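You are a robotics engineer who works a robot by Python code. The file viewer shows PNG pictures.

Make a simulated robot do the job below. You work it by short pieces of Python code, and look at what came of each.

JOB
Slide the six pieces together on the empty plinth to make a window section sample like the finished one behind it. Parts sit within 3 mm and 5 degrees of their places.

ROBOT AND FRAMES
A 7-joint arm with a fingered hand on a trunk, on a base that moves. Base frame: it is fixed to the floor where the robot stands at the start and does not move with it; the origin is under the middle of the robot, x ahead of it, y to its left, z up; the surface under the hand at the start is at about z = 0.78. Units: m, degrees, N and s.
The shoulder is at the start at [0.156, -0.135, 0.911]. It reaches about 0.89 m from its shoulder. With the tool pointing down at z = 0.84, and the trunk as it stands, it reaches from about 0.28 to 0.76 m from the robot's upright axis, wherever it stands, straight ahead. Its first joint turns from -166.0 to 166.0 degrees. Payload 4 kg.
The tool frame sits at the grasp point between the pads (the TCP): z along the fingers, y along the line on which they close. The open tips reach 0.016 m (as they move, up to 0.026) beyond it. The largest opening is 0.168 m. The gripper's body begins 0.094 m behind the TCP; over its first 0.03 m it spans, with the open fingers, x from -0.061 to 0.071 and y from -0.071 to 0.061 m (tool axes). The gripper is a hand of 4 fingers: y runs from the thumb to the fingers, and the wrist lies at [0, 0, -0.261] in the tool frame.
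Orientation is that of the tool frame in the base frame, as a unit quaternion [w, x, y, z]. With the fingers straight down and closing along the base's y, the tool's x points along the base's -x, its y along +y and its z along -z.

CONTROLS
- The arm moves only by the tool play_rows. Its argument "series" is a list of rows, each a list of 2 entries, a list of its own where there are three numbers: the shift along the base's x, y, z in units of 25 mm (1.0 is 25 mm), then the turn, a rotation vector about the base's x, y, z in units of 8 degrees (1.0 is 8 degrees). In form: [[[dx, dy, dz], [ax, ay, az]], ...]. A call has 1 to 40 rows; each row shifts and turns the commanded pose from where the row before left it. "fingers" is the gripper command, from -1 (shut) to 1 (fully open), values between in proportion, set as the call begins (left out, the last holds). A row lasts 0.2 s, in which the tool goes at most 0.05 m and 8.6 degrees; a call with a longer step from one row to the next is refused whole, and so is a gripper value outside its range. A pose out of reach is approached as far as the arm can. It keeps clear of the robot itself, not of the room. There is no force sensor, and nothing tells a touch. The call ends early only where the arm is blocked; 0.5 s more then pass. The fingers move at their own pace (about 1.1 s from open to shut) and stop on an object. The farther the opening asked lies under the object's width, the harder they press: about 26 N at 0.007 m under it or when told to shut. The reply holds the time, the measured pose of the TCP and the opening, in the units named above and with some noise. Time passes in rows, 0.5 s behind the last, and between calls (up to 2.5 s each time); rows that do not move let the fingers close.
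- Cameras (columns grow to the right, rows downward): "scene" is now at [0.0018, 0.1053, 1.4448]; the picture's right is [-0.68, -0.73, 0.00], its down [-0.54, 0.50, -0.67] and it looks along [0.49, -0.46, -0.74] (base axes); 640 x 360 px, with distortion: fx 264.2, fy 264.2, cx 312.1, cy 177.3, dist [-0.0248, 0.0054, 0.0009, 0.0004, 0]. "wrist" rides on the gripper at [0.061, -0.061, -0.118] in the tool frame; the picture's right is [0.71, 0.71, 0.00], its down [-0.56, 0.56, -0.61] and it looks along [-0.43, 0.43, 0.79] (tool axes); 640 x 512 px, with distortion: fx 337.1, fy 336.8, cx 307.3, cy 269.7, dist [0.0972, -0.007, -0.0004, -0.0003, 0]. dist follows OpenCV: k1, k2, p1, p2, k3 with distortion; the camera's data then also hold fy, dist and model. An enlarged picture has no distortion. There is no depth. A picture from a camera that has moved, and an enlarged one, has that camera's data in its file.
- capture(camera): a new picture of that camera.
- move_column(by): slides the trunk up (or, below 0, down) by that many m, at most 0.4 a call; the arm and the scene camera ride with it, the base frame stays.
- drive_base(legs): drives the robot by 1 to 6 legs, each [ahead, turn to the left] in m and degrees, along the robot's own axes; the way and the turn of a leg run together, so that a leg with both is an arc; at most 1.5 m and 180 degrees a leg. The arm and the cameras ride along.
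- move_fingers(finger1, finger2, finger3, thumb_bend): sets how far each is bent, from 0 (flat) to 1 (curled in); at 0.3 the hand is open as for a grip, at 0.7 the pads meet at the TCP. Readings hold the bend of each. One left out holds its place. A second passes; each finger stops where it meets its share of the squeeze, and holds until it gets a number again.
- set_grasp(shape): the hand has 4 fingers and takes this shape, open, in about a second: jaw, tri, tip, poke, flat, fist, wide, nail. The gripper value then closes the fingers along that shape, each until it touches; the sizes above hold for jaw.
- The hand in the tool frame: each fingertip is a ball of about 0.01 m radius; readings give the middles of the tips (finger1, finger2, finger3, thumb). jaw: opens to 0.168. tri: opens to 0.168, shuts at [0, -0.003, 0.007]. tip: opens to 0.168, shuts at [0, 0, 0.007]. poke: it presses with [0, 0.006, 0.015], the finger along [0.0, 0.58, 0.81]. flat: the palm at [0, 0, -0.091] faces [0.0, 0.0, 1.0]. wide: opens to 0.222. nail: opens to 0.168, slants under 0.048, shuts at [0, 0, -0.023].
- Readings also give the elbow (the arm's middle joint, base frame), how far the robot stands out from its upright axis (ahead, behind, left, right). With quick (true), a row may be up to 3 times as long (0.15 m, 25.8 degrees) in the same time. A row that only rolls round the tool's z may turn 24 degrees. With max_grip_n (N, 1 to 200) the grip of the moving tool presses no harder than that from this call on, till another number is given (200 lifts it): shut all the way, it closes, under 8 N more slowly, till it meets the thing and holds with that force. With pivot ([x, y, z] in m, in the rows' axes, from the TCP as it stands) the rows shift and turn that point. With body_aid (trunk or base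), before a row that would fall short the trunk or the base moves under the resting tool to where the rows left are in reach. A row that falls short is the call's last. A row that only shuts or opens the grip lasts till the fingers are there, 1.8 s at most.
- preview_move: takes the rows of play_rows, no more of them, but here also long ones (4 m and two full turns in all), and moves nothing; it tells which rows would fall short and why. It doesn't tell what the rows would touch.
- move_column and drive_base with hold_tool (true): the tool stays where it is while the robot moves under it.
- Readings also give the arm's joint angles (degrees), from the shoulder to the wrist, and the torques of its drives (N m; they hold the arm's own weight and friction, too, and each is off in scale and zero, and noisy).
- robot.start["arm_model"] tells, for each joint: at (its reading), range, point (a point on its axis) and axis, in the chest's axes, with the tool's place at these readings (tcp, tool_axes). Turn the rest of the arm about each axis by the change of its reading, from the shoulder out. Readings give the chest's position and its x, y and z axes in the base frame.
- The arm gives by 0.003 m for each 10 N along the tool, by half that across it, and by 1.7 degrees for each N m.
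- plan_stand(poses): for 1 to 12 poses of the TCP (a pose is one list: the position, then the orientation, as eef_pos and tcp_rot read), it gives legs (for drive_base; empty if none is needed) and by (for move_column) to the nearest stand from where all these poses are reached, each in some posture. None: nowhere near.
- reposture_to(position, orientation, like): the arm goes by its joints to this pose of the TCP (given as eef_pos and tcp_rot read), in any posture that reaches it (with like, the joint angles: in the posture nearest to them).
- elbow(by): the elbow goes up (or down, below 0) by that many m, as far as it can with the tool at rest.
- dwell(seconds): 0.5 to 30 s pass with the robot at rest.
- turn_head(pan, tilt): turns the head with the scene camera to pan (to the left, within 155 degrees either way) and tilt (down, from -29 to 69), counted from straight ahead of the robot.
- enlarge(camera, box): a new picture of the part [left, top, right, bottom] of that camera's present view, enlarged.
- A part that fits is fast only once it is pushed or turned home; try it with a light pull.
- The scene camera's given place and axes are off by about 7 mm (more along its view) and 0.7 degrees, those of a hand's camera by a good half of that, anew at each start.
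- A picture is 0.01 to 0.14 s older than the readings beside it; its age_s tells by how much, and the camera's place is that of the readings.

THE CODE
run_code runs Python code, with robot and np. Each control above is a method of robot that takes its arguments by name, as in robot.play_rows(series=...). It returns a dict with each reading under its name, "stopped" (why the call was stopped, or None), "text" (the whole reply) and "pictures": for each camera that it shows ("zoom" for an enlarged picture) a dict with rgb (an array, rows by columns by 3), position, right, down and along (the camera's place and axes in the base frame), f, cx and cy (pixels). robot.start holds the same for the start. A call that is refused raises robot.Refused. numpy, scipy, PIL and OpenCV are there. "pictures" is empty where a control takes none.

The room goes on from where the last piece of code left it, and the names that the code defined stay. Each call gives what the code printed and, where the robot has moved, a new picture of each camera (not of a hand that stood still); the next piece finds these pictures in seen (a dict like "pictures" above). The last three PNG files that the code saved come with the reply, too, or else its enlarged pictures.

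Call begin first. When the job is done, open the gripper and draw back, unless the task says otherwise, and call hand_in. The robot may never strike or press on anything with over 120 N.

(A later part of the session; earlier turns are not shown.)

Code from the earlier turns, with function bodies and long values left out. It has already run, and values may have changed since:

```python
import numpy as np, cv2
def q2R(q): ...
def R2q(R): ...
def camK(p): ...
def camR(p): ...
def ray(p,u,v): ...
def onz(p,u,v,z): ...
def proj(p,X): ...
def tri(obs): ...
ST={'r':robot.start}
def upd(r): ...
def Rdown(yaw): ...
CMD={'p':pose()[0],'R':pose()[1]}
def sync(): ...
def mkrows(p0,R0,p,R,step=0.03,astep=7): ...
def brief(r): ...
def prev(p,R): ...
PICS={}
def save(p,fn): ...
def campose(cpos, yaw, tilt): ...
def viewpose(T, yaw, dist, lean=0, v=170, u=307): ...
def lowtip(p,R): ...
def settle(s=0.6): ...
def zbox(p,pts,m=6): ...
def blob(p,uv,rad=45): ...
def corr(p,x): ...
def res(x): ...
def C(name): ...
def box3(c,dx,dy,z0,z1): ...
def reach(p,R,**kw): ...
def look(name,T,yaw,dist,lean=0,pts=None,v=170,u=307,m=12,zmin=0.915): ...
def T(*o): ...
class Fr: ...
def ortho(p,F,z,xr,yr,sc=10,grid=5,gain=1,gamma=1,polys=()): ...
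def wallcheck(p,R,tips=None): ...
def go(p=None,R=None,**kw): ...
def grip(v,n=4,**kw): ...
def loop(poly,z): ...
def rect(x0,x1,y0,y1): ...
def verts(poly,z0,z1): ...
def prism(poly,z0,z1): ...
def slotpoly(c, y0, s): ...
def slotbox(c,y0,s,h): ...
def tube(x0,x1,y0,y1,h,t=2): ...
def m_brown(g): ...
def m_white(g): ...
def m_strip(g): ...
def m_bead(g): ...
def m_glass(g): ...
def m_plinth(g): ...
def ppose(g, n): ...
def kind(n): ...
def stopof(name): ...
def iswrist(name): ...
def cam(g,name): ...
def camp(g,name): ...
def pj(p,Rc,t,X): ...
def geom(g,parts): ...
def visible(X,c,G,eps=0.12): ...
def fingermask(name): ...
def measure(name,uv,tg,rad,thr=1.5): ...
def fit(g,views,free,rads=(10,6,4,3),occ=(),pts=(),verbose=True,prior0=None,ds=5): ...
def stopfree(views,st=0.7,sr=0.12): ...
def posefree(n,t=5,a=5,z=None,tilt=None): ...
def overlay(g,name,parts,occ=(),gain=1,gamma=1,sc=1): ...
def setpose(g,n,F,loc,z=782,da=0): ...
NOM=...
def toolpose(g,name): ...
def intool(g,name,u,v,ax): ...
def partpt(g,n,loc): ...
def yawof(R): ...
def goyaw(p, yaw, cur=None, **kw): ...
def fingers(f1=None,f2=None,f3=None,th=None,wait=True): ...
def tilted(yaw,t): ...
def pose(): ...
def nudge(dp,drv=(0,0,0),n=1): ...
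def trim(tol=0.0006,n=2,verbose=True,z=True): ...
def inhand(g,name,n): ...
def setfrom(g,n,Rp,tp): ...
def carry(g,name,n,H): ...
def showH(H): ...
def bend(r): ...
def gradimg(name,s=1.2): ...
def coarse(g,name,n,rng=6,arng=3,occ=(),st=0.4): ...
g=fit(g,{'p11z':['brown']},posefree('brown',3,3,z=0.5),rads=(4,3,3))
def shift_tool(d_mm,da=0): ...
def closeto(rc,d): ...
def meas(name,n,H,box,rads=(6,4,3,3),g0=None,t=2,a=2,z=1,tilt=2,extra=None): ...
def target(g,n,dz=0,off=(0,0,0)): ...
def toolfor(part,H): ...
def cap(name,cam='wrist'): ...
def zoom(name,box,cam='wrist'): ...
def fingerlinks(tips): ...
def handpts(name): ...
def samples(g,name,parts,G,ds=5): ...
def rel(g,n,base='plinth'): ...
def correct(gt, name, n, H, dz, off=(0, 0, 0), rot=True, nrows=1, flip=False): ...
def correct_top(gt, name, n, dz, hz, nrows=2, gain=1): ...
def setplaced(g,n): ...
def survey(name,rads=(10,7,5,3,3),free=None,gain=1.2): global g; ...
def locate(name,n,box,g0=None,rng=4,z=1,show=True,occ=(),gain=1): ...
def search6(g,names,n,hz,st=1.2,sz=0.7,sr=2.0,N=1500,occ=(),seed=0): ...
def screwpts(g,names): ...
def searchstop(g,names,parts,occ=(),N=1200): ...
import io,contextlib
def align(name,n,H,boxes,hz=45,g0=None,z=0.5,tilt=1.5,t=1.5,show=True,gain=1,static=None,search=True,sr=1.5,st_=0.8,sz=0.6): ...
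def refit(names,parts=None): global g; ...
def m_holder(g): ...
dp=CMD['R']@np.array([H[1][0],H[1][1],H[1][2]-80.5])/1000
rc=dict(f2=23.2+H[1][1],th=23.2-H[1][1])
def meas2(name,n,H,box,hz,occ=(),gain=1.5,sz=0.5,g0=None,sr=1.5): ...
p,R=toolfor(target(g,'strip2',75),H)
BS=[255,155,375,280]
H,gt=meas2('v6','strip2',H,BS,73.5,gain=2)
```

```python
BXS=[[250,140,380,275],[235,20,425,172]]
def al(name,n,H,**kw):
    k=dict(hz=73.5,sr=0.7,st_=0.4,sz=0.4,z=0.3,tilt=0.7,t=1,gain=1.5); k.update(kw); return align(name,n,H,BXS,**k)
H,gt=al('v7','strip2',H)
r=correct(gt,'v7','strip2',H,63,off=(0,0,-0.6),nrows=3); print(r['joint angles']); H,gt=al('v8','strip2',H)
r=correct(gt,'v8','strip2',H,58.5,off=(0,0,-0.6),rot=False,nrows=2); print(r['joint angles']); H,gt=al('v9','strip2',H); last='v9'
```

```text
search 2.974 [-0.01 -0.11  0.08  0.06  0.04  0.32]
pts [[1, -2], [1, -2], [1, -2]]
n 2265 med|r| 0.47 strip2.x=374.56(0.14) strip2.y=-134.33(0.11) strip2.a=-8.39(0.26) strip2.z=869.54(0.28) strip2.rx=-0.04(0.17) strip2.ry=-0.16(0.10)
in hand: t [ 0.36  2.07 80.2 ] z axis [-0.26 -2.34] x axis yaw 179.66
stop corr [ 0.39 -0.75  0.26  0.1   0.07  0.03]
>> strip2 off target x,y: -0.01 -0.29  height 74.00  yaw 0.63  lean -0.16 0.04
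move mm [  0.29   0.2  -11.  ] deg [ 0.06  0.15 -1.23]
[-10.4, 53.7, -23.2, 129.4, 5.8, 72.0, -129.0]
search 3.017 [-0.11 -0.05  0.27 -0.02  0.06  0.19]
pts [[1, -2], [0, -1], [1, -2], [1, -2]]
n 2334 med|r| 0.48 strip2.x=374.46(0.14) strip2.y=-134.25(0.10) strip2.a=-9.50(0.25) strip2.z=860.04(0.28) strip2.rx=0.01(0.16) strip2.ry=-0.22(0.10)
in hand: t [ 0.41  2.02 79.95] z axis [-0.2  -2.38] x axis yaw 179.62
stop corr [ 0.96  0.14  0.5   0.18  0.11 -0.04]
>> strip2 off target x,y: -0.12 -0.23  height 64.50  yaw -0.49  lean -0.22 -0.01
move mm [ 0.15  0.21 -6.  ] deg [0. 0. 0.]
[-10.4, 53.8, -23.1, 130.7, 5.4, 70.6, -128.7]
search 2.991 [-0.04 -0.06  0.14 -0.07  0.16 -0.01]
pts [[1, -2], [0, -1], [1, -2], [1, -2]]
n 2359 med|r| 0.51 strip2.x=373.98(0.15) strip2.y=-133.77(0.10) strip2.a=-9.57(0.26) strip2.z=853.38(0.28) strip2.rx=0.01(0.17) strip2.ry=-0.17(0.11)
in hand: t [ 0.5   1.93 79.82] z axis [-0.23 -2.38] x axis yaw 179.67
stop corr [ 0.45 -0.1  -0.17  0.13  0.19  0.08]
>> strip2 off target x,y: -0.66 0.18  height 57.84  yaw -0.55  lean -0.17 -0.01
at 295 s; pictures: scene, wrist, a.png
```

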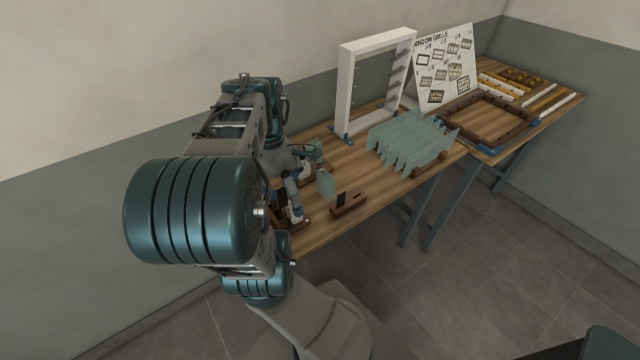

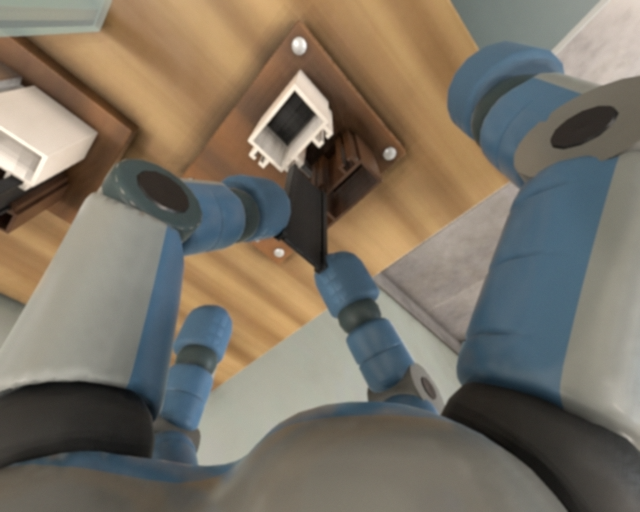

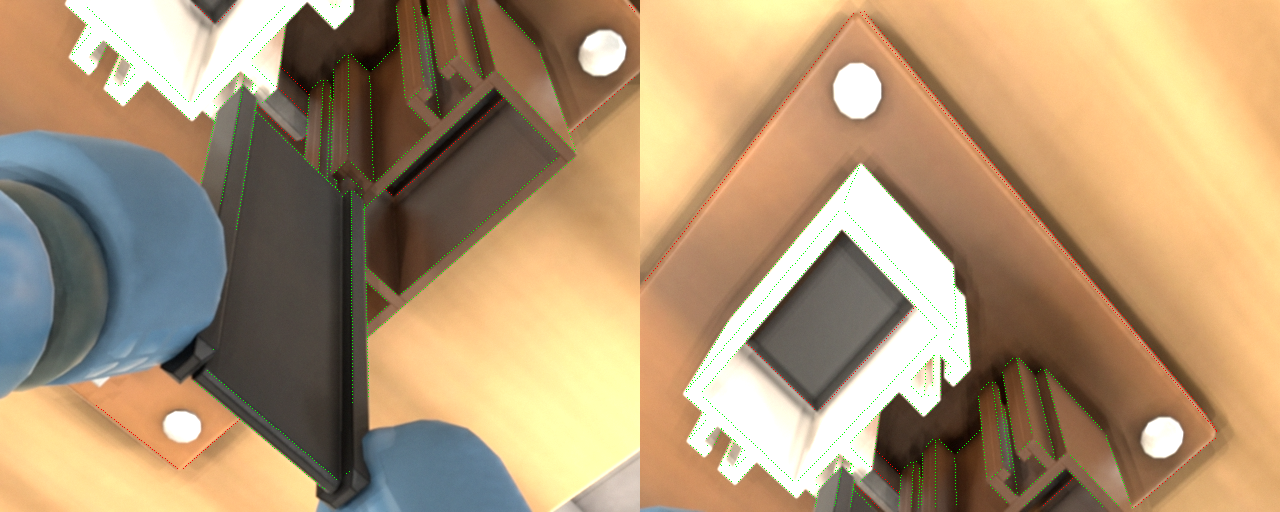

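```python
H0=H
r=correct(gt,last,'strip2',H,56.8,rot=False); print(r['joint angles']); H,gt=al('v10','strip2',H0); last='v10'
tt,a,tl=rel(gt,'strip2'); e=tt[:2]-NOM['strip2'][:2]
if np.abs(e).max()<0.5:
    r=correct(gt,last,'strip2',H,51,rot=False,nrows=4); print(r['joint angles'],r['fingertips']); H,gt=al('v11','strip2',H0,sz=1.5,z=1,sr=1.5); last='v11'
```

```text
move mm [ 0.63 -0.28 -1.04] deg [0. 0. 0.]
[-10.3, 53.8, -22.9, 130.5, 5.4, 70.5, -128.7]
search 2.967 [ 0.02  0.13  0.08 -0.2   0.14  0.04]
pts [[0, -1], [1, -2], [1, -2]]
n 2375 med|r| 0.53 strip2.x=374.75(0.15) strip2.y=-134.48(0.10) strip2.a=-9.59(0.25) strip2.z=853.42(0.28) strip2.rx=-0.05(0.16) strip2.ry=-0.17(0.11)
in hand: t [ 0.5   1.89 79.76] z axis [-0.2  -2.33] x axis yaw 179.67
stop corr [ 0.81 -0.31 -0.15  0.12  0.01  0.05]
>> strip2 off target x,y: 0.21 -0.41  height 57.88  yaw -0.58  lean -0.17 0.05
move mm [-0.14  0.44 -6.88] deg [0. 0. 0.]
[-10.3, 53.8, -22.5, 131.8, 5.0, 68.9, -128.3] [[0.0813, -0.0005, 0.0057], [-0.0003, 0.0198, 0.006], [-0.0685, -0.0004, 0.0065], [0.0, -0.0218, 0.0078]]
search 3.088 [-0.15  0.02  0.39 -0.13  0.07 -0.11]
pts [[0, -1], [1, -2], [1, -2]]
n 2389 med|r| 0.52 strip2.x=374.76(0.22) strip2.y=-134.42(0.15) strip2.a=-9.65(0.29) strip2.z=846.15(0.61) strip2.rx=0.02(0.20) strip2.ry=-0.19(0.13)
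in hand: t [ 0.64  1.81 79.4 ] z axis [-0.17 -2.4 ] x axis yaw 179.74
stop corr [ 0.8  -0.2  -0.77  0.08  0.06  0.07]
>> strip2 off target x,y: 0.21 -0.34  height 50.61  yaw -0.64  lean -0.19 -0.02
at 298 s; pictures: scene, wrist, a.png
```

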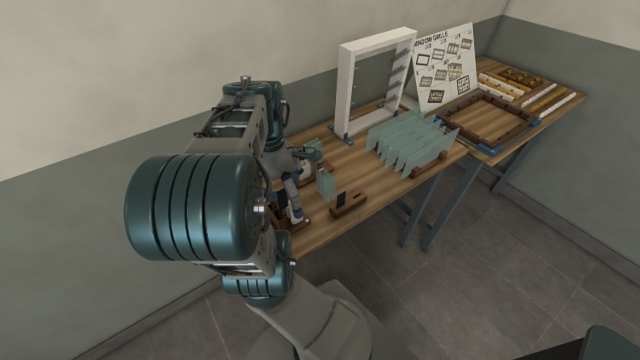

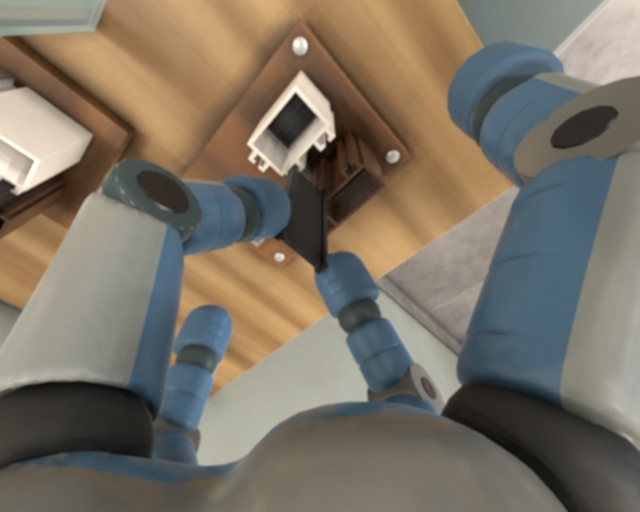

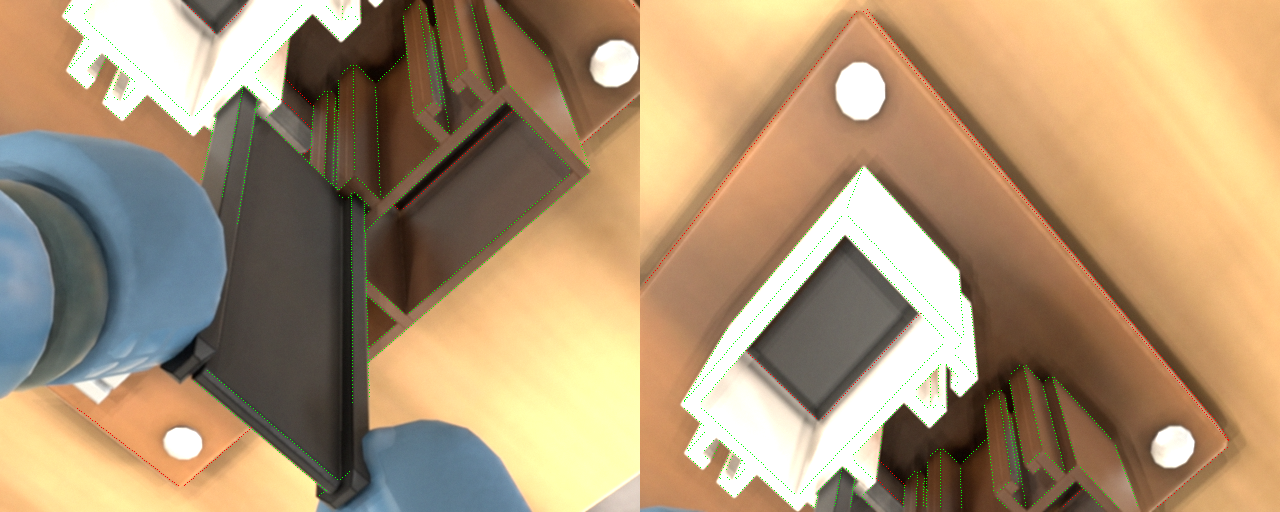

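```python
def feed(n,H0,H,gt,last,levels,tag,hz,alf,slip=1.5,lean=1.6):
    for i,dz in enumerate(levels):
        Rp,tp=ppose(gt,n); top=tp+Rp@np.array([0,0,hz]); tg=target(gt,n,dz)[1]; e=tg[:2]-top[:2]
        e=e*0.7 if np.linalg.norm(e)>0.55 else e*0
        dp=np.r_[e,tg[2]-tp[2]]/1000; nudge(dp,n=int(np.ceil(abs(dp[2])/0.002))); r=settle(0.5); sync()
        last='%s%d'%(tag,i)
        with contextlib.redirect_stdout(io.StringIO()): H,gt=alf(last,n,H0,sz=1.0,z=0.6,sr=1.2)
        tt,a,tl=rel(gt,n); print('move',np.round(dp*1000,2),'off %.2f %.2f h %.2f yaw %.2f lean %.2f %.2f'%(tt[0]-NOM[n][0],tt[1]-NOM[n][1],tt[2],(a+90)%180-90,*tl),'inhand',np.round(H[1],1),r['joint angles'][:4])
        if abs(H[1][2]-H0[1][2])>slip or np.abs(tl).max()>lean: print('STOP'); break
    return H,gt,last
H,gt,last=feed('strip2',H0,H,gt,last,[44,36,28,20],'va',73.5,al)
```

```text
move [ 0.    0.   -6.61] off 0.17 -0.11 h 44.16 yaw -0.66 lean -0.01 0.12 inhand [ 0.9  1.7 79.3] [-10.3, 53.8, -22.2, 132.9]
move [-0.   -0.   -8.16] off 0.03 -0.19 h 36.79 yaw -0.77 lean 0.18 0.13 inhand [ 1.3  1.5 79. ] [-10.2, 53.8, -21.7, 134.1]
move [-0.    0.   -8.79] off -0.06 -0.15 h 27.99 yaw -0.63 lean 0.62 0.35 inhand [ 1.6  1.5 79.4] [-10.2, 53.7, -21.1, 135.4]
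move [-0.54 -0.13 -7.99] off -0.53 -0.52 h 19.06 yaw -0.75 lean 0.05 0.39 inhand [ 1.   1.4 79.1] [-10.0, 53.8, -20.7, 136.9]
at 305 s; pictures: scene, wrist, a.png
```

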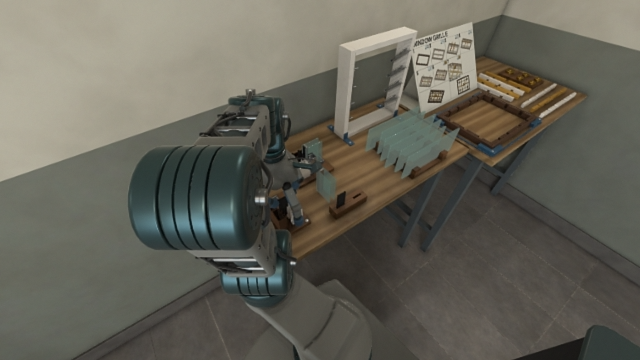

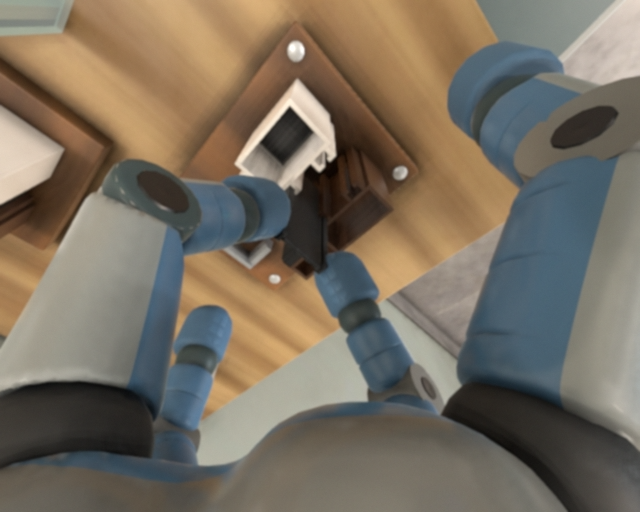

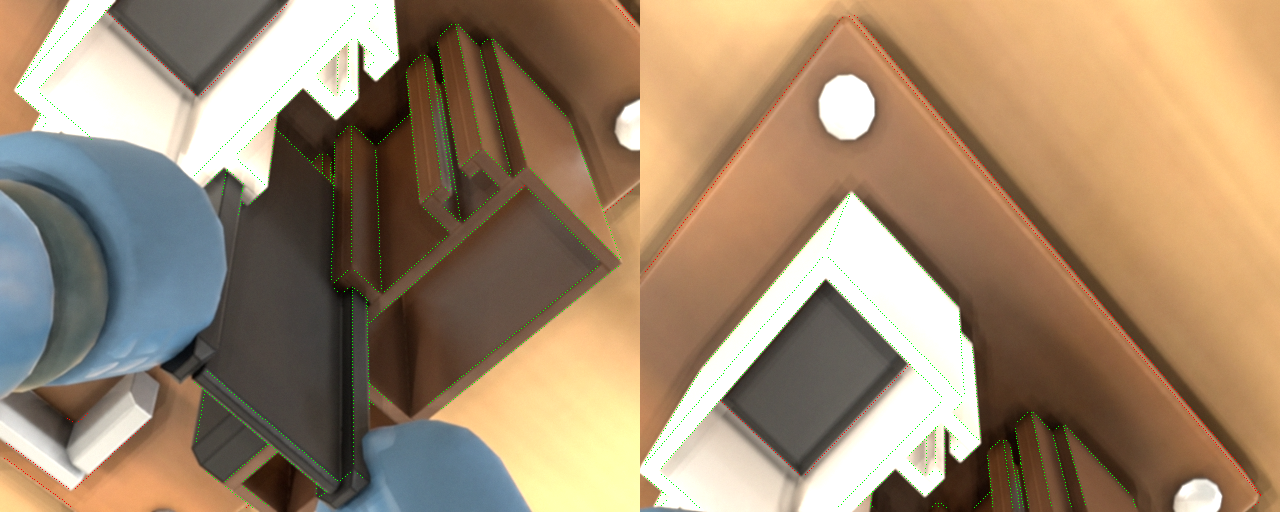

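```python
H,gt,last=feed('strip2',H0,H,gt,last,[12,6,0.5],'vb',73.5,al,lean=2.2)
```

```text
move [ 0.   -0.   -7.06] off -0.72 -0.58 h 13.15 yaw -0.69 lean -0.12 0.61 inhand [ 0.8  0.6 79.3] [-10.1, 53.7, -20.2, 138.0]
move [ 0.58 -0.24 -7.15] off -0.30 -0.60 h 5.73 yaw -0.84 lean 0.15 0.59 inhand [ 1.1  1.  79.2] [-9.9, 53.6, -19.5, 138.9]
move [ 0.   -0.   -5.23] off -0.92 -0.00 h 0.57 yaw -0.78 lean 1.39 0.01 inhand [ 2.6  2.2 79.5] [-9.7, 53.4, -18.8, 139.4]
at 310 s; pictures: scene, wrist, a.png
```

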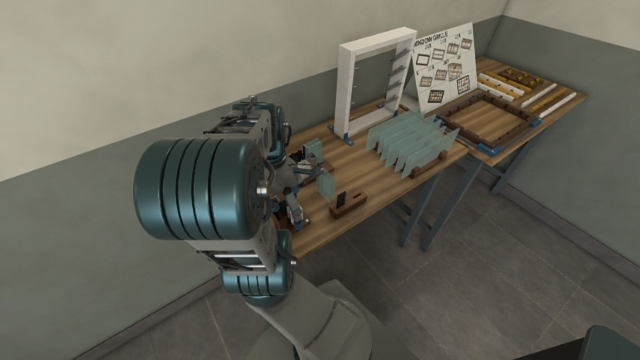

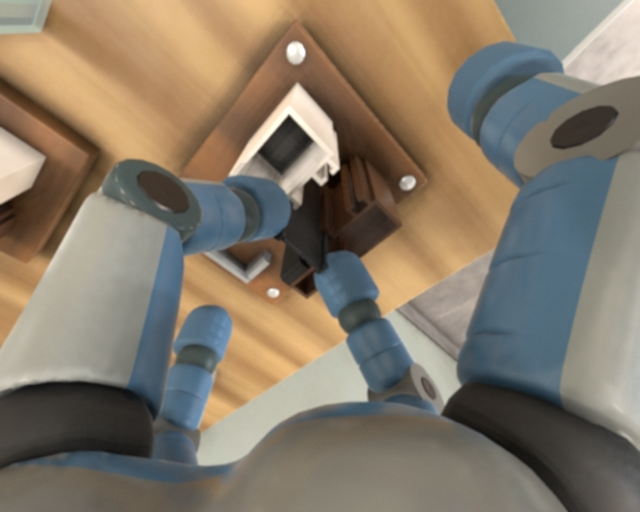

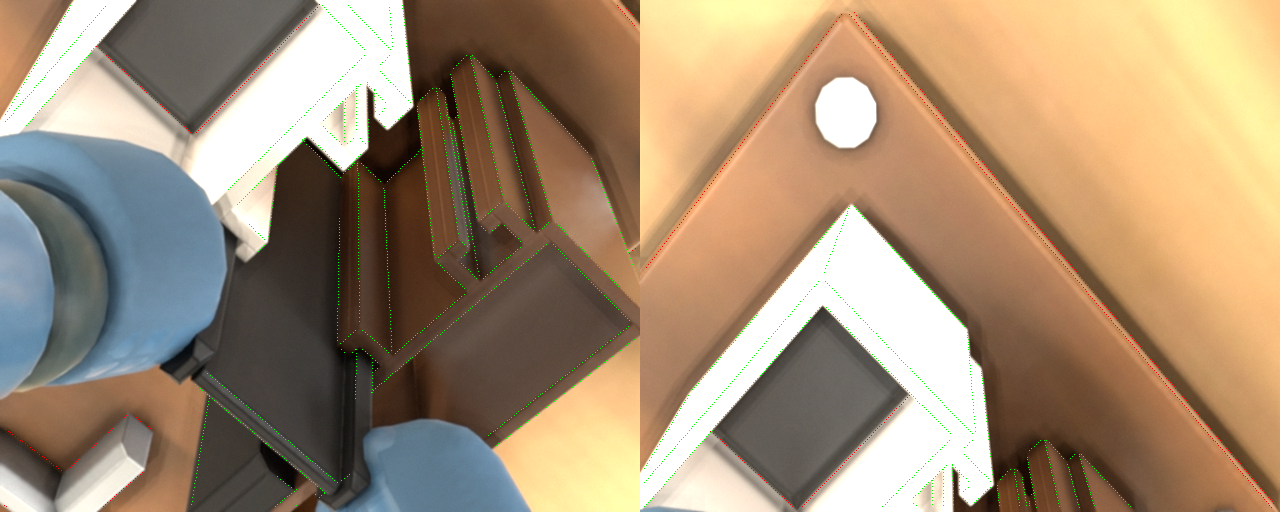

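```python
fingers(f2=bend(28),th=bend(28)); fingers(f2=bend(36),th=bend(36))
go(CMD['p']+[0,0,0.03],step=0.008); go([0.385,-0.125,0.955],Rdown(-9)); settle()
setplaced(g,'strip2'); fingers(f2=0.38,th=0.38); gt=survey('r3')
```

```text
bend [0.36, 0.61, 0.42, 0.61] tips [[81.3, -0.5, 5.7], [0.0, 28.8, 7.1], [-68.5, -0.4, 6.5], [0.6, -28.1, 6.8]] None
bend [0.36, 0.57, 0.42, 0.57] tips [[81.3, -0.5, 5.7], [0.7, 37.6, 7.1], [-68.5, -0.4, 6.5], [-0.4, -35.8, 6.9]] None
t 314.0 pos [ 0.375  -0.1336  0.9051] err mm [-0.9  0.   1.1] rot err [0. 0. 0.] w 0.0734 stop None
t 314.9 pos [ 0.383  -0.1278  0.9573] err mm [-2.  -2.8  2.3] rot err [-0.2  0.2  0.2] w 0.0734 stop None
bend [0.36, 0.38, 0.42, 0.38] tips [[81.3, -0.5, 5.7], [0.3, 75.5, 6.4], [-68.5, -0.4, 6.5], [-0.5, -76.3, 6.1]] None
n 2262 med|r| 0.31 brown.x=-33.72(0.20) brown.y=26.95(0.31) brown.a=0.57(0.14) brown.z=-0.48(0.46) brown.rx=-0.30(0.30) brown.ry=0.08(0.22) white.x=-33.94(0.24) white.y=-24.16(0.23) white.a=-0.28(0.16) white.z=-0.24(0.44) white.rx=-0.17(0.25) white.ry=0.21(0.26) strip2.x=-22.13(0.30) strip2.y=3.01(0.45) strip2.a=-0.10(0.60) strip2.z=0.01(0.89) strip2.rx=-0.12(0.34) strip2.ry=0.07(0.23)
stop corr [ 1.   -0.28 -0.62  0.05  0.03 -0.  ]
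at 318 s; pictures: scene, wrist, a.png
```

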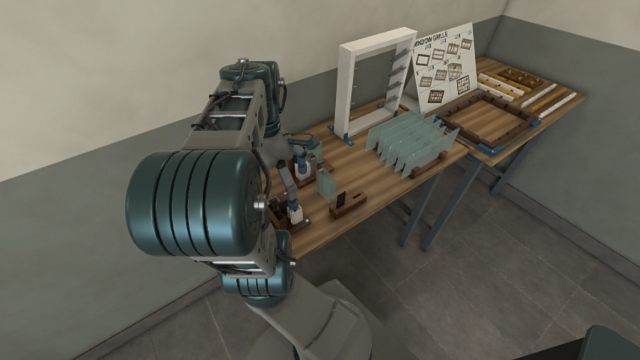

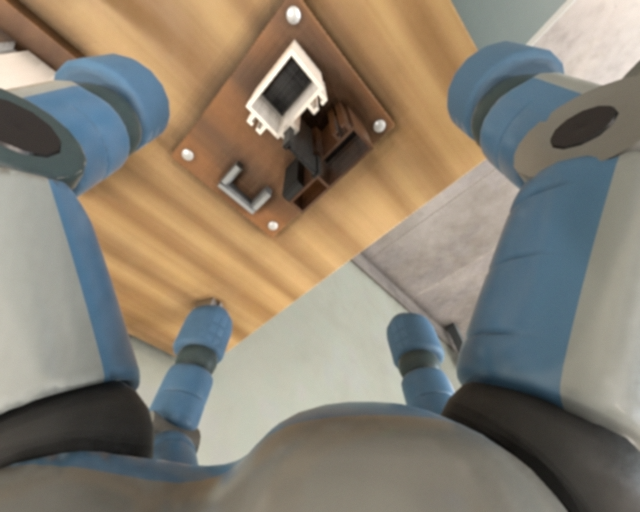

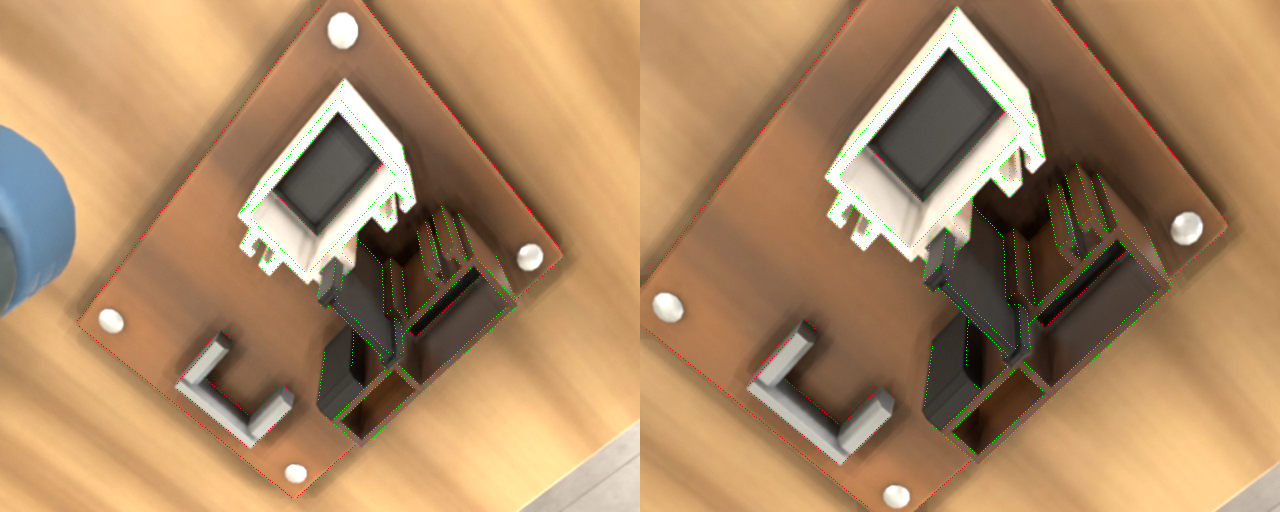

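```python
refit(['r3'],['brown','white','strip2'])
Rp,tp=ppose(g,'plinth'); sl=[Rp.T@(partpt(g,n,(-12,y,0))-tp) for n,y in(('brown',-12),('white',15))]; print(sl)
NOM['strip1']=(*np.mean(sl,axis=0)[:2],0); print(NOM['strip1'])
fingers(f3=1.0); fingers(f2=bend(30),th=bend(30))
ps=partpt(g,'strip1',(0,0,73.5+7))/1000; print(ps)
go([0.31,-0.23,0.955],Rdown(-9.1)); go(ps+[0,0,0.06]); go(ps+[0,0,0.032],step=0.012); settle(); trim(n=1); print(ST['r']['joint angles'])
BS=[245,130,385,290]
H,gt=locate('x1','strip1',BS,occ=['holder'],z=0.7,gain=1.5)
```

```text
pts [[0, -1], [0, 0], [-1, -1], [0, -2], [-1, -1]]
n 2428 med|r| 0.32 brown.x=-33.69(0.08) brown.y=27.06(0.09) brown.a=0.51(0.12) white.x=-33.80(0.09) white.y=-24.07(0.08) white.a=-0.28(0.15) strip2.x=-22.08(0.14) strip2.y=3.11(0.16) strip2.a=-0.01(0.57)
[array([-45.5853,  14.9525,   0.    ]), array([-45.7231,  -9.0114,   0.    ])]
(np.float64(-45.65417229644572), np.float64(2.970559437775532), 0)
bend [0.36, 0.38, 1.0, 0.38] tips [[81.3, -0.5, 5.7], [0.3, 75.5, 6.4], [23.9, -0.1, -51.7], [-0.5, -76.3, 6.1]] None
bend [0.36, 0.6, 1.0, 0.6] tips [[81.3, -0.5, 5.7], [0.0, 30.8, 6.1], [23.9, -0.1, -51.7], [-0.2, -30.8, 7.1]] None
[ 0.2877 -0.2751  0.8679]
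t 326.1 pos [ 0.3097 -0.2288  0.9556] err mm [-0.3  1.2  0.6] rot err [-0.1  0.2  0.4] w 0.0713 stop None
t 327.0 pos [ 0.2864 -0.2759  0.9275] err mm [-1.3 -0.8 -0.4] rot err [-0.1  0.2  0.4] w 0.0713 stop None
t 328.1 pos [ 0.2874 -0.2773  0.9007] err mm [-0.3 -2.2  0.8] rot err [-0.1  0.2  0.4] w 0.0713 stop None
t 329.6 pos [ 0.2887 -0.2744  0.8982] err mm [ 1.   0.7 -1.7] rot err [ 0.1 -0.1 -0.2] w 0.0713 stop None
[15.0, 58.9, -14.6, 130.8, -0.4, 63.9, -154.3]
coarse strip1 3.04 -1.0 [ 1.6 -0.8]
n 187 med|r| 0.35 strip1.x=289.26(0.28) strip1.y=-275.87(0.19) strip1.a=-9.50(0.37) strip1.z=787.30(0.59)
in hand: t [ -0.56  -2.57 111.54] z axis [-0.14  0.21] x axis yaw -179.81
at 330 s; pictures: scene, wrist, a.png
```

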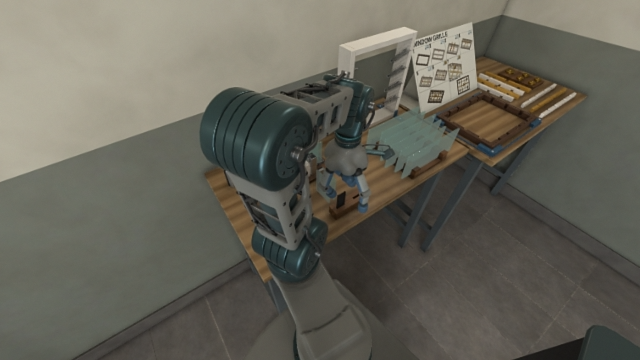

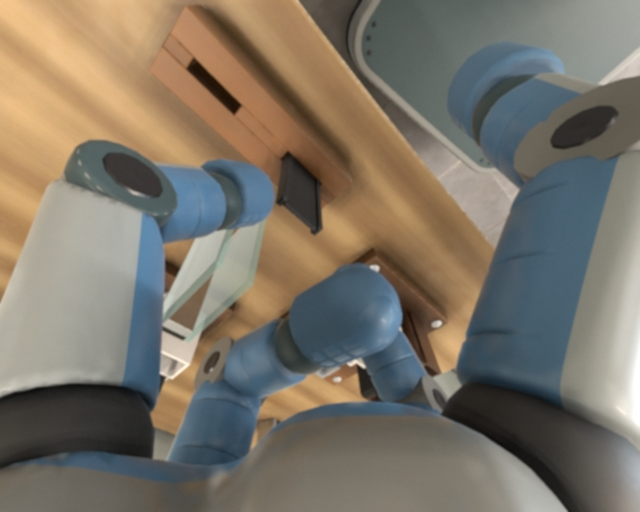

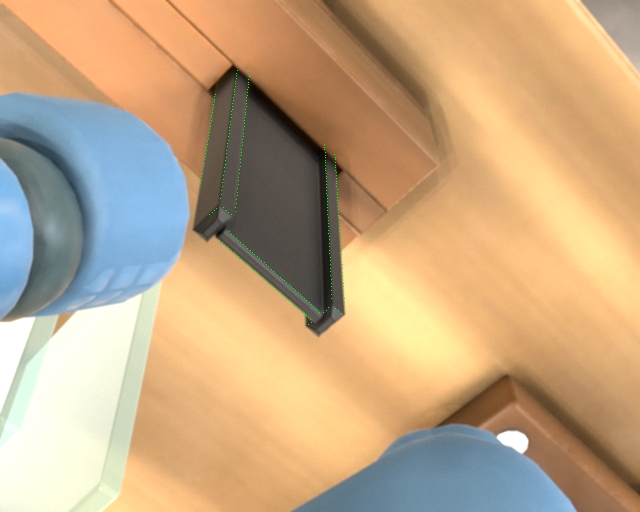

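```python
def approach(H,zt,n=3):
    dp=CMD['R']@np.array([H[1][0],H[1][1],H[1][2]-zt])/1000; nudge(dp,n=n); settle(0.6); sync()
approach(H,94); H,gt=locate('x2','strip1',BS,occ=['holder'],z=0.7,gain=1.5)
approach(H,80.3); BS=[250,140,380,290]; H,gt=locate('x3','strip1',BS,occ=['holder'],z=1,gain=1.5); print(ST['r']['joint angles'])
```

```text
coarse strip1 3.18 0.0 [ 1.2 -0. ]
n 205 med|r| 0.36 strip1.x=288.92(0.31) strip1.y=-275.19(0.21) strip1.a=-9.56(0.34) strip1.z=787.13(0.57)
in hand: t [-1.03 -2.02 93.9 ] z axis [-0.05  0.19] x axis yaw -179.74
coarse strip1 3.25 -1.0 [ 0.8 -0. ]
n 261 med|r| 0.32 strip1.x=288.64(0.30) strip1.y=-275.02(0.21) strip1.a=-9.45(0.30) strip1.z=786.92(0.53)
in hand: t [ 0.78  0.75 81.21] z axis [-0.15  0.18] x axis yaw -179.87
[15.5, 58.4, -11.2, 134.2, -0.3, 57.1, -154.3]
at 333 s; pictures: scene, wrist, a.png
```

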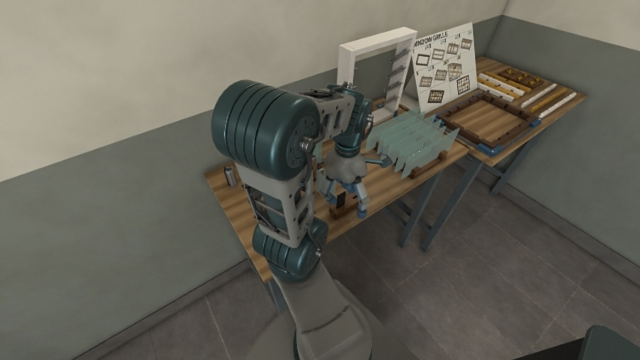

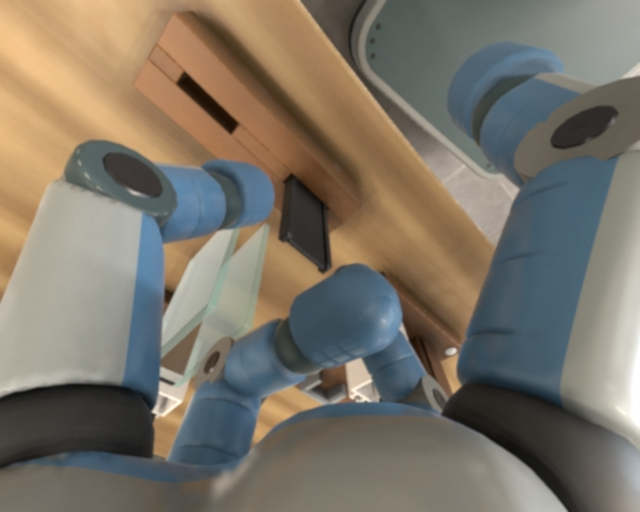

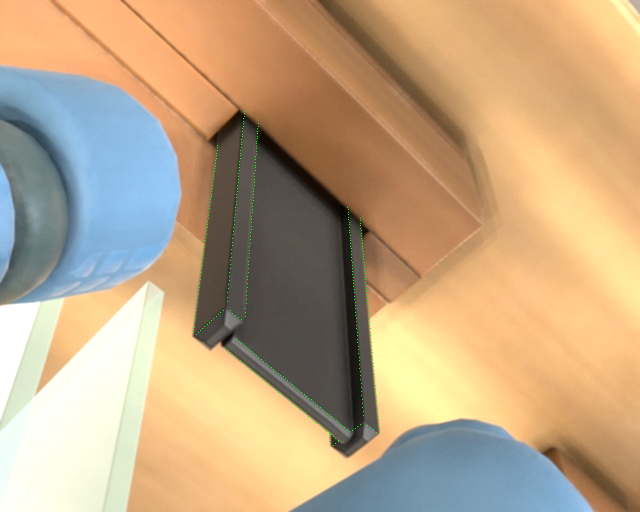

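```python
shift_tool([0.6,0,1.0]); H,gt=locate('x4','strip1',BS,occ=['holder'],z=1,gain=1.5)
assert abs(H[1][0])<1.0
rc=dict(f2=23.2+H[1][1],th=23.2-H[1][1])
closeto(rc,0); closeto(rc,dict(f2=-4.0,th=-2.8))
H,gt=meas2('x5','strip1',H,BS,73.5,occ=['holder'])
go(CMD['p']+[0,0,0.012],step=0.004); settle(0.5)
H,gt=meas2('x6','strip1',H,BS,73.5,occ=['holder']); print(ST['r']['fingertips'])
```

```text
coarse strip1 3.34 0.0 [ 0.8 -0. ]
n 265 med|r| 0.35 strip1.x=288.32(0.30) strip1.y=-275.31(0.22) strip1.a=-9.34(0.29) strip1.z=787.42(0.52)
in hand: t [ 0.03  1.66 80.29] z axis [-0.09  0.21] x axis yaw -179.98
bend [0.36, 0.62, 1.0, 0.64] tips [[81.3, -0.5, 5.7], [-0.4, 26.2, 7.2], [23.9, -0.1, -51.7], [0.4, -22.2, 7.4]] None
bend [0.36, 0.64, 1.0, 0.64] tips [[81.3, -0.5, 5.7], [-0.8, 20.9, 6.6], [23.9, -0.1, -51.7], [0.0, -20.9, 6.0]] None
search 3.189 [ 0.13 -1.35 -0.46  0.15  0.13  0.3 ]
n 151 med|r| 0.29 strip1.x=288.18(0.63) strip1.y=-276.45(0.48) strip1.a=-9.12(0.39) strip1.z=787.00(0.45) strip1.rx=0.13(0.49) strip1.ry=0.26(0.41)
in hand: t [-0.01  0.46 80.72] z axis [-0.35  0.09] x axis yaw 179.8
  grip point in tool [-0.46  0.58  7.22]
t 339.2 pos [ 0.2883 -0.278   0.8805] err mm [0.7 0.1 0.4] rot err [0. 0. 0.] w 0.0684 stop None
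search 3.185 [-0.01 -0.04  0.09  0.1  -0.27 -0.07]
n 218 med|r| 0.30 strip1.x=289.03(0.19) strip1.y=-276.65(0.19) strip1.a=-9.26(0.29) strip1.z=800.01(0.44) strip1.rx=0.04(0.26) strip1.ry=0.34(0.11)
in hand: t [-0.    0.29 80.63] z axis [-0.34  0.2 ] x axis yaw 179.81
  grip point in tool [-0.43  0.55  7.13]
[[0.0813, -0.0005, 0.0057], [-0.0008, 0.0209, 0.0066], [0.0239, -0.0001, -0.0517], [0.0, -0.0209, 0.006]]
at 340 s; pictures: scene, wrist, a.png
```

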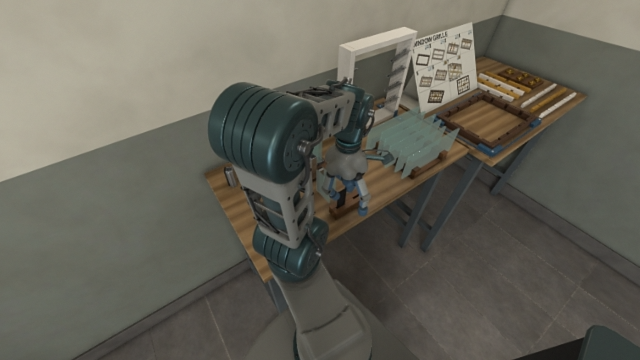

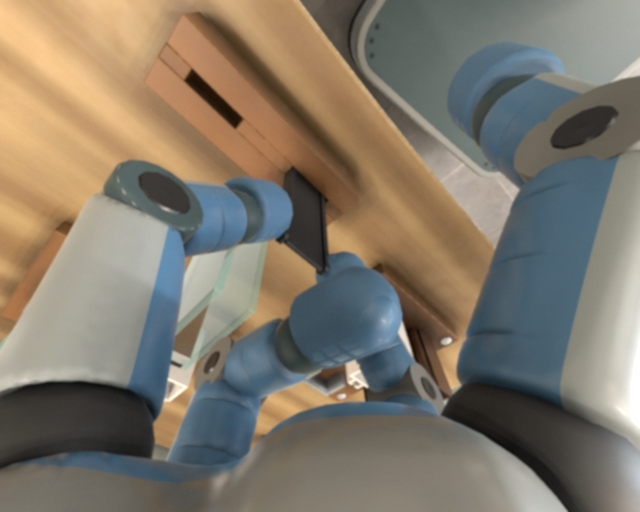

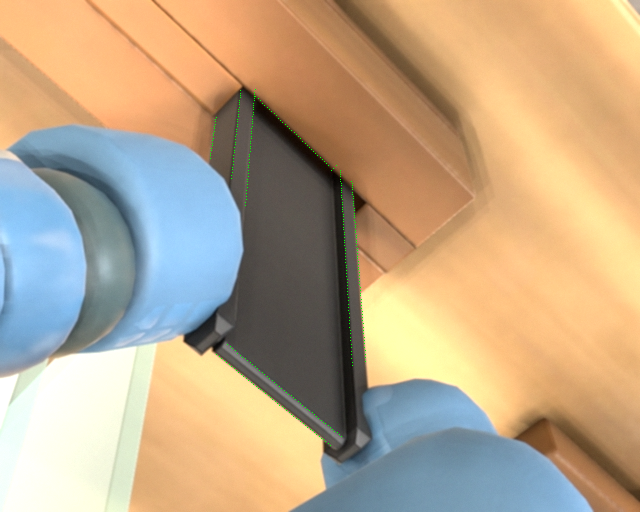

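```python
go(CMD['p']+[0,0,0.022],step=0.005); go(CMD['p']+[0,0,0.075],step=0.02)
p,R=toolfor(target(g,'strip1',76),H); print(p)
go([0.325,-0.2,0.977],R,step=0.02); go([p[0],p[1],0.977],step=0.02); go(p,step=0.01); settle(); brief(ST['r']); print(ST['r']['joint angles'],ST['r']['fingertips'])
BS=[255,155,375,280]
H,gt=meas2('x7','strip1',H,BS,73.5,gain=2); H0=H
BXS=[[245,140,375,275],[225,50,415,202]]
H,gt=al('x8','strip1',H0)
r=correct(gt,'x8','strip1',H,64,off=(0,0,-0.3),nrows=3); print(r['joint angles']); H,gt=al('x9','strip1',H0)
r=correct(gt,'x9','strip1',H,58.5,rot=False,nrows=2); print(r['joint angles']); H,gt=al('x10','strip1',H0); last='x10'
```

```text
t 341.1 pos [ 0.2863 -0.2785  0.9015] err mm [-1.3 -0.4 -0.6] rot err [0. 0. 0.] w 0.0684 stop None
t 342.4 pos [ 0.2874 -0.2767  0.9775] err mm [-0.2  1.4  0.4] rot err [-0.1  0.  -0.1] w 0.0684 stop None
[ 0.3505 -0.1306  0.9522]
t 343.9 pos [ 0.3252 -0.2006  0.9755] err mm [ 0.2 -0.6 -1.5] rot err [-0.1  0.  -0.2] w 0.0684 stop None
t 345.1 pos [ 0.3525 -0.1312  0.9756] err mm [ 2.  -0.6 -1.4] rot err [-0.1  0.  -0.2] w 0.0684 stop None
t 346.1 pos [ 0.352  -0.132   0.9517] err mm [ 1.5 -1.4 -0.5] rot err [ 0.1  0.  -0.2] w 0.0684 stop None
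t 346.7 pos [ 0.352  -0.1318  0.9516] err mm [ 1.5 -1.2 -0.6] rot err [ 0.1  0.  -0.2] w 0.0684 stop None
[-7.1, 58.6, -27.6, 130.3, -2.2, 77.1, -130.0] [[0.0813, -0.0005, 0.0057], [-0.0008, 0.0209, 0.0066], [0.0239, -0.0001, -0.0517], [0.0, -0.0209, 0.006]]
search 3.053 [-0.18 -0.24  0.41 -0.55  0.32 -0.12]
n 299 med|r| 0.55 strip1.x=352.39(0.17) strip1.y=-128.97(0.14) strip1.a=-9.19(0.24) strip1.z=871.84(0.41) strip1.rx=-0.53(0.19) strip1.ry=0.14(0.10)
in hand: t [ 0.49 -0.83 80.03] z axis [-0.51  0.81] x axis yaw 179.84
  grip point in tool [-0.16  0.2   6.54]
search 2.974 [ 0.01  0.    0.13 -0.07  0.04 -0.37]
pts [[0, -2], [-1, 0], [0, -3], [0, -2]]
n 2238 med|r| 0.43 strip1.x=352.63(0.13) strip1.y=-130.22(0.11) strip1.a=-9.11(0.22) strip1.z=871.75(0.28) strip1.rx=-0.47(0.16) strip1.ry=0.25(0.09)
in hand: t [ 0.56 -0.89 79.81] z axis [-0.48  0.74] x axis yaw 179.78
stop corr [ 0.79 -1.27 -0.15  0.01  0.13  0.02]
>> strip1 off target x,y: 1.59 0.16  height 76.21  yaw -0.10  lean 0.25 0.47
move mm [ -2.04  -0.51 -12.21] deg [ 0.43 -0.32 -0.2 ]
[-6.4, 59.4, -27.8, 132.9, -3.8, 74.9, -130.0]
search 2.939 [-0.09 -0.11  0.33  0.08 -0.02 -0.19]
pts [[0, -2], [0, -1], [0, -3], [0, -2]]
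n 2115 med|r| 0.42 strip1.x=350.68(0.13) strip1.y=-130.19(0.11) strip1.a=-9.08(0.21) strip1.z=860.09(0.27) strip1.rx=0.06(0.17) strip1.ry=-0.10(0.09)
in hand: t [ 0.67 -0.94 79.57] z axis [-0.48  0.65] x axis yaw 179.72
stop corr [1.25 0.19 0.89 0.1  0.22 0.1 ]
>> strip1 off target x,y: -0.33 -0.11  height 64.55  yaw -0.07  lean -0.10 -0.06
move mm [ 0.35  0.05 -6.05] deg [0. 0. 0.]
[-6.4, 59.3, -27.6, 134.1, -3.5, 73.4, -130.2]
search 2.915 [ 0.    0.    0.22  0.06 -0.04  0.1 ]
pts [[0, -2], [0, 0], [0, -3], [0, -2]]
n 2058 med|r| 0.42 strip1.x=350.78(0.13) strip1.y=-130.02(0.12) strip1.a=-8.96(0.22) strip1.z=853.24(0.28) strip1.rx=0.06(0.17) strip1.ry=-0.06(0.09)
in hand: t [ 0.62 -0.87 79.68] z axis [-0.49  0.64] x axis yaw 179.58
stop corr [ 1.39 -0.25  0.01  0.1   0.16  0.09]
>> strip1 off target x,y: -0.26 0.07  height 57.70  yaw 0.05  lean -0.06 -0.06
at 349 s; pictures: scene, wrist, a.png
```

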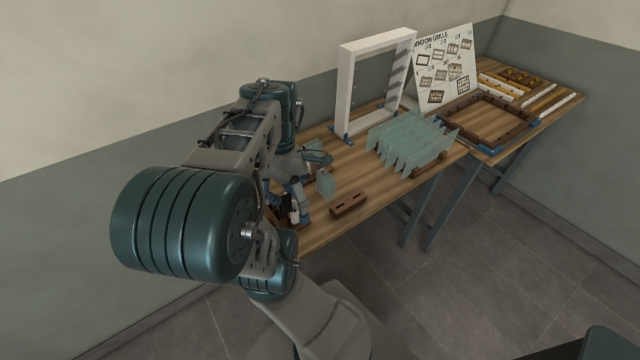

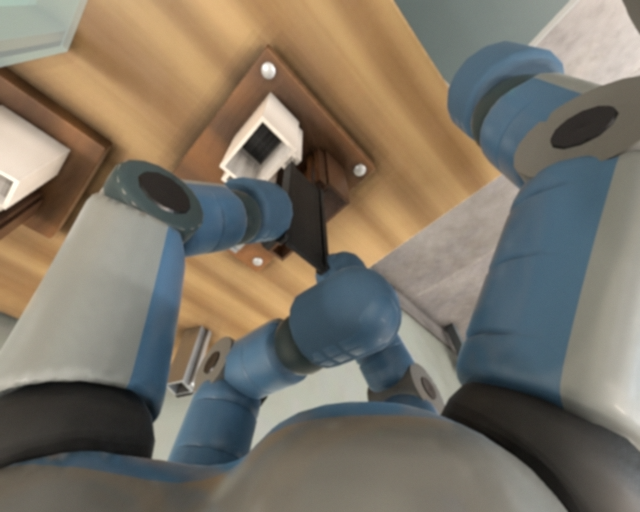

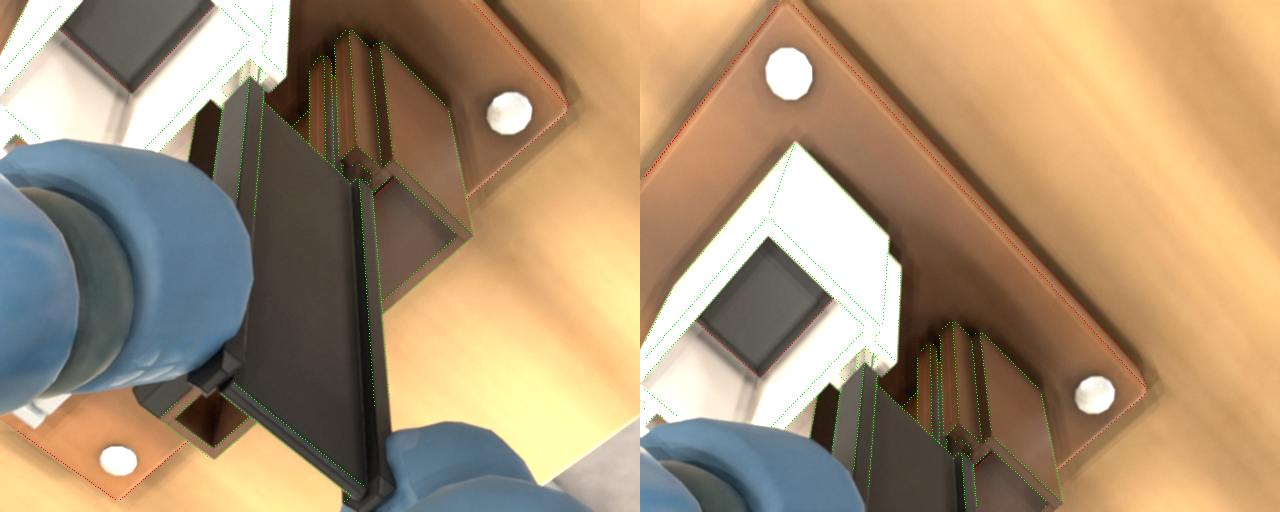

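```python
H0=H
H,gt,last=feed('strip1',H0,H,gt,last,[51,44,36,28],'xa',73.5,al)
```

```text
move [ 0.  -0.  -6.7] off -0.37 0.05 h 51.72 yaw 0.01 lean -0.22 -0.03 inhand [ 0.6 -1.1 79.3] [-6.4, 59.2, -27.4, 135.3]
move [ 0.45 -0.08 -7.72] off -0.51 -0.12 h 44.10 yaw -0.09 lean -0.93 0.45 inhand [-0.4 -1.5 79.3] [-6.3, 59.1, -27.3, 136.8]
move [ 1.12 -0.5  -8.1 ] off -0.12 -0.93 h 36.86 yaw -0.09 lean 0.43 -0.13 inhand [ 1.6 -1.1 78.7] [-6.2, 58.7, -26.2, 137.6]
move [-0.17  0.81 -8.86] off -0.49 -0.36 h 26.21 yaw 0.02 lean -0.18 0.63 inhand [ 0.7 -1.7 79.1] [-6.2, 58.6, -26.0, 139.6]
at 356 s; pictures: scene, wrist, a.png
```

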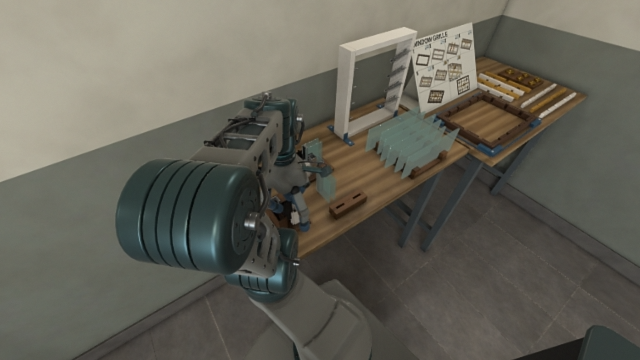

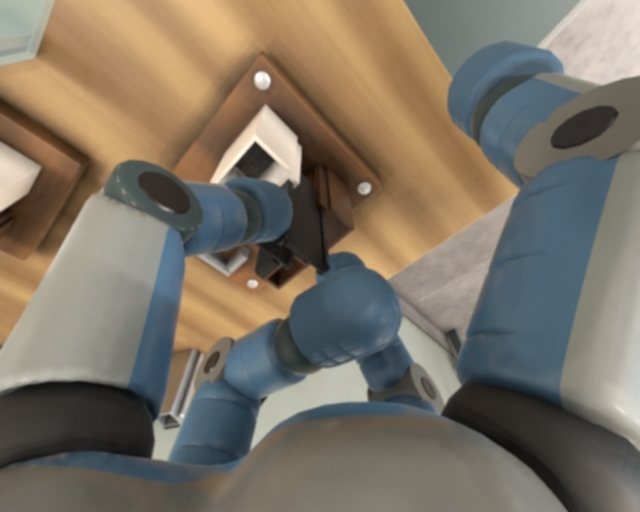

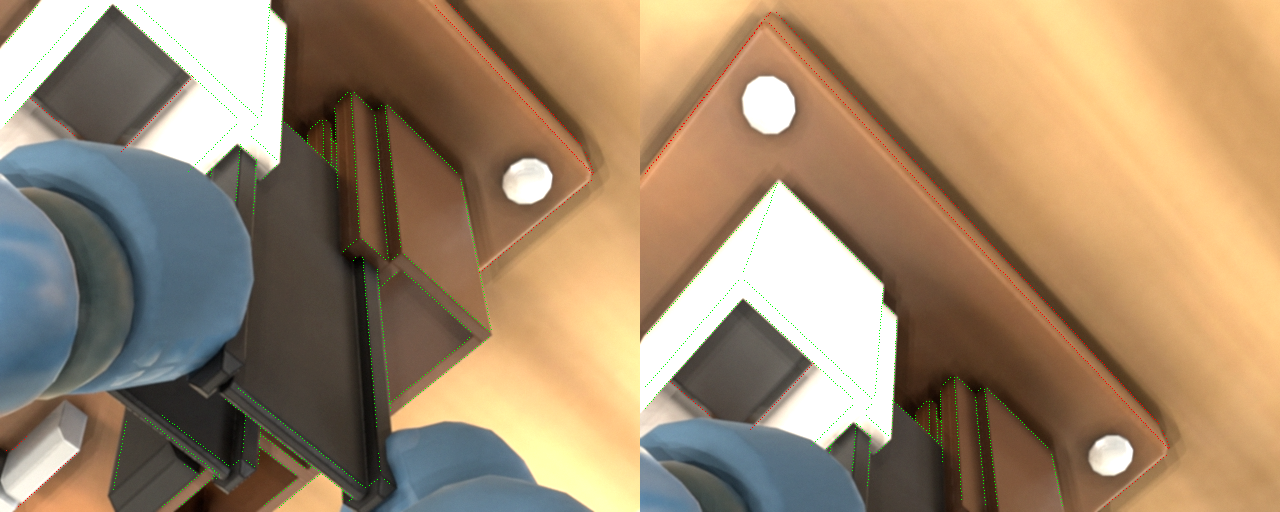

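```python
H,gt,last=feed('strip1',H0,H,gt,last,[20,13,6,0.5],'xb',73.5,al,lean=2.2)
```

```text
move [ 0.45 -0.39 -6.21] off -0.27 -0.50 h 21.87 yaw -0.07 lean 0.36 0.12 inhand [ 1.7 -1.4 78.5] [-6.2, 58.3, -25.3, 140.1]
move [-0.    0.   -8.87] off -0.04 0.13 h 10.87 yaw 0.26 lean 0.84 0.44 inhand [ 1.6 -1.2 79.8] [-10.8, 64.6, -21.6, 139.4]
move [-0.79 -0.36 -4.87] off -0.73 -1.33 h 9.30 yaw -0.35 lean -0.23 0.74 inhand [ 1.  -1.9 78.4] [-13.4, 68.2, -19.9, 138.7]
move [ 0.75  0.16 -8.8 ] off 1.76 -0.98 h -4.70 yaw 0.40 lean -0.41 -0.76 inhand [ 0.2 -1.1 77.7] [-17.3, 72.9, -16.0, 137.7]
STOP
at 363 s; pictures: scene, wrist, a.png
```

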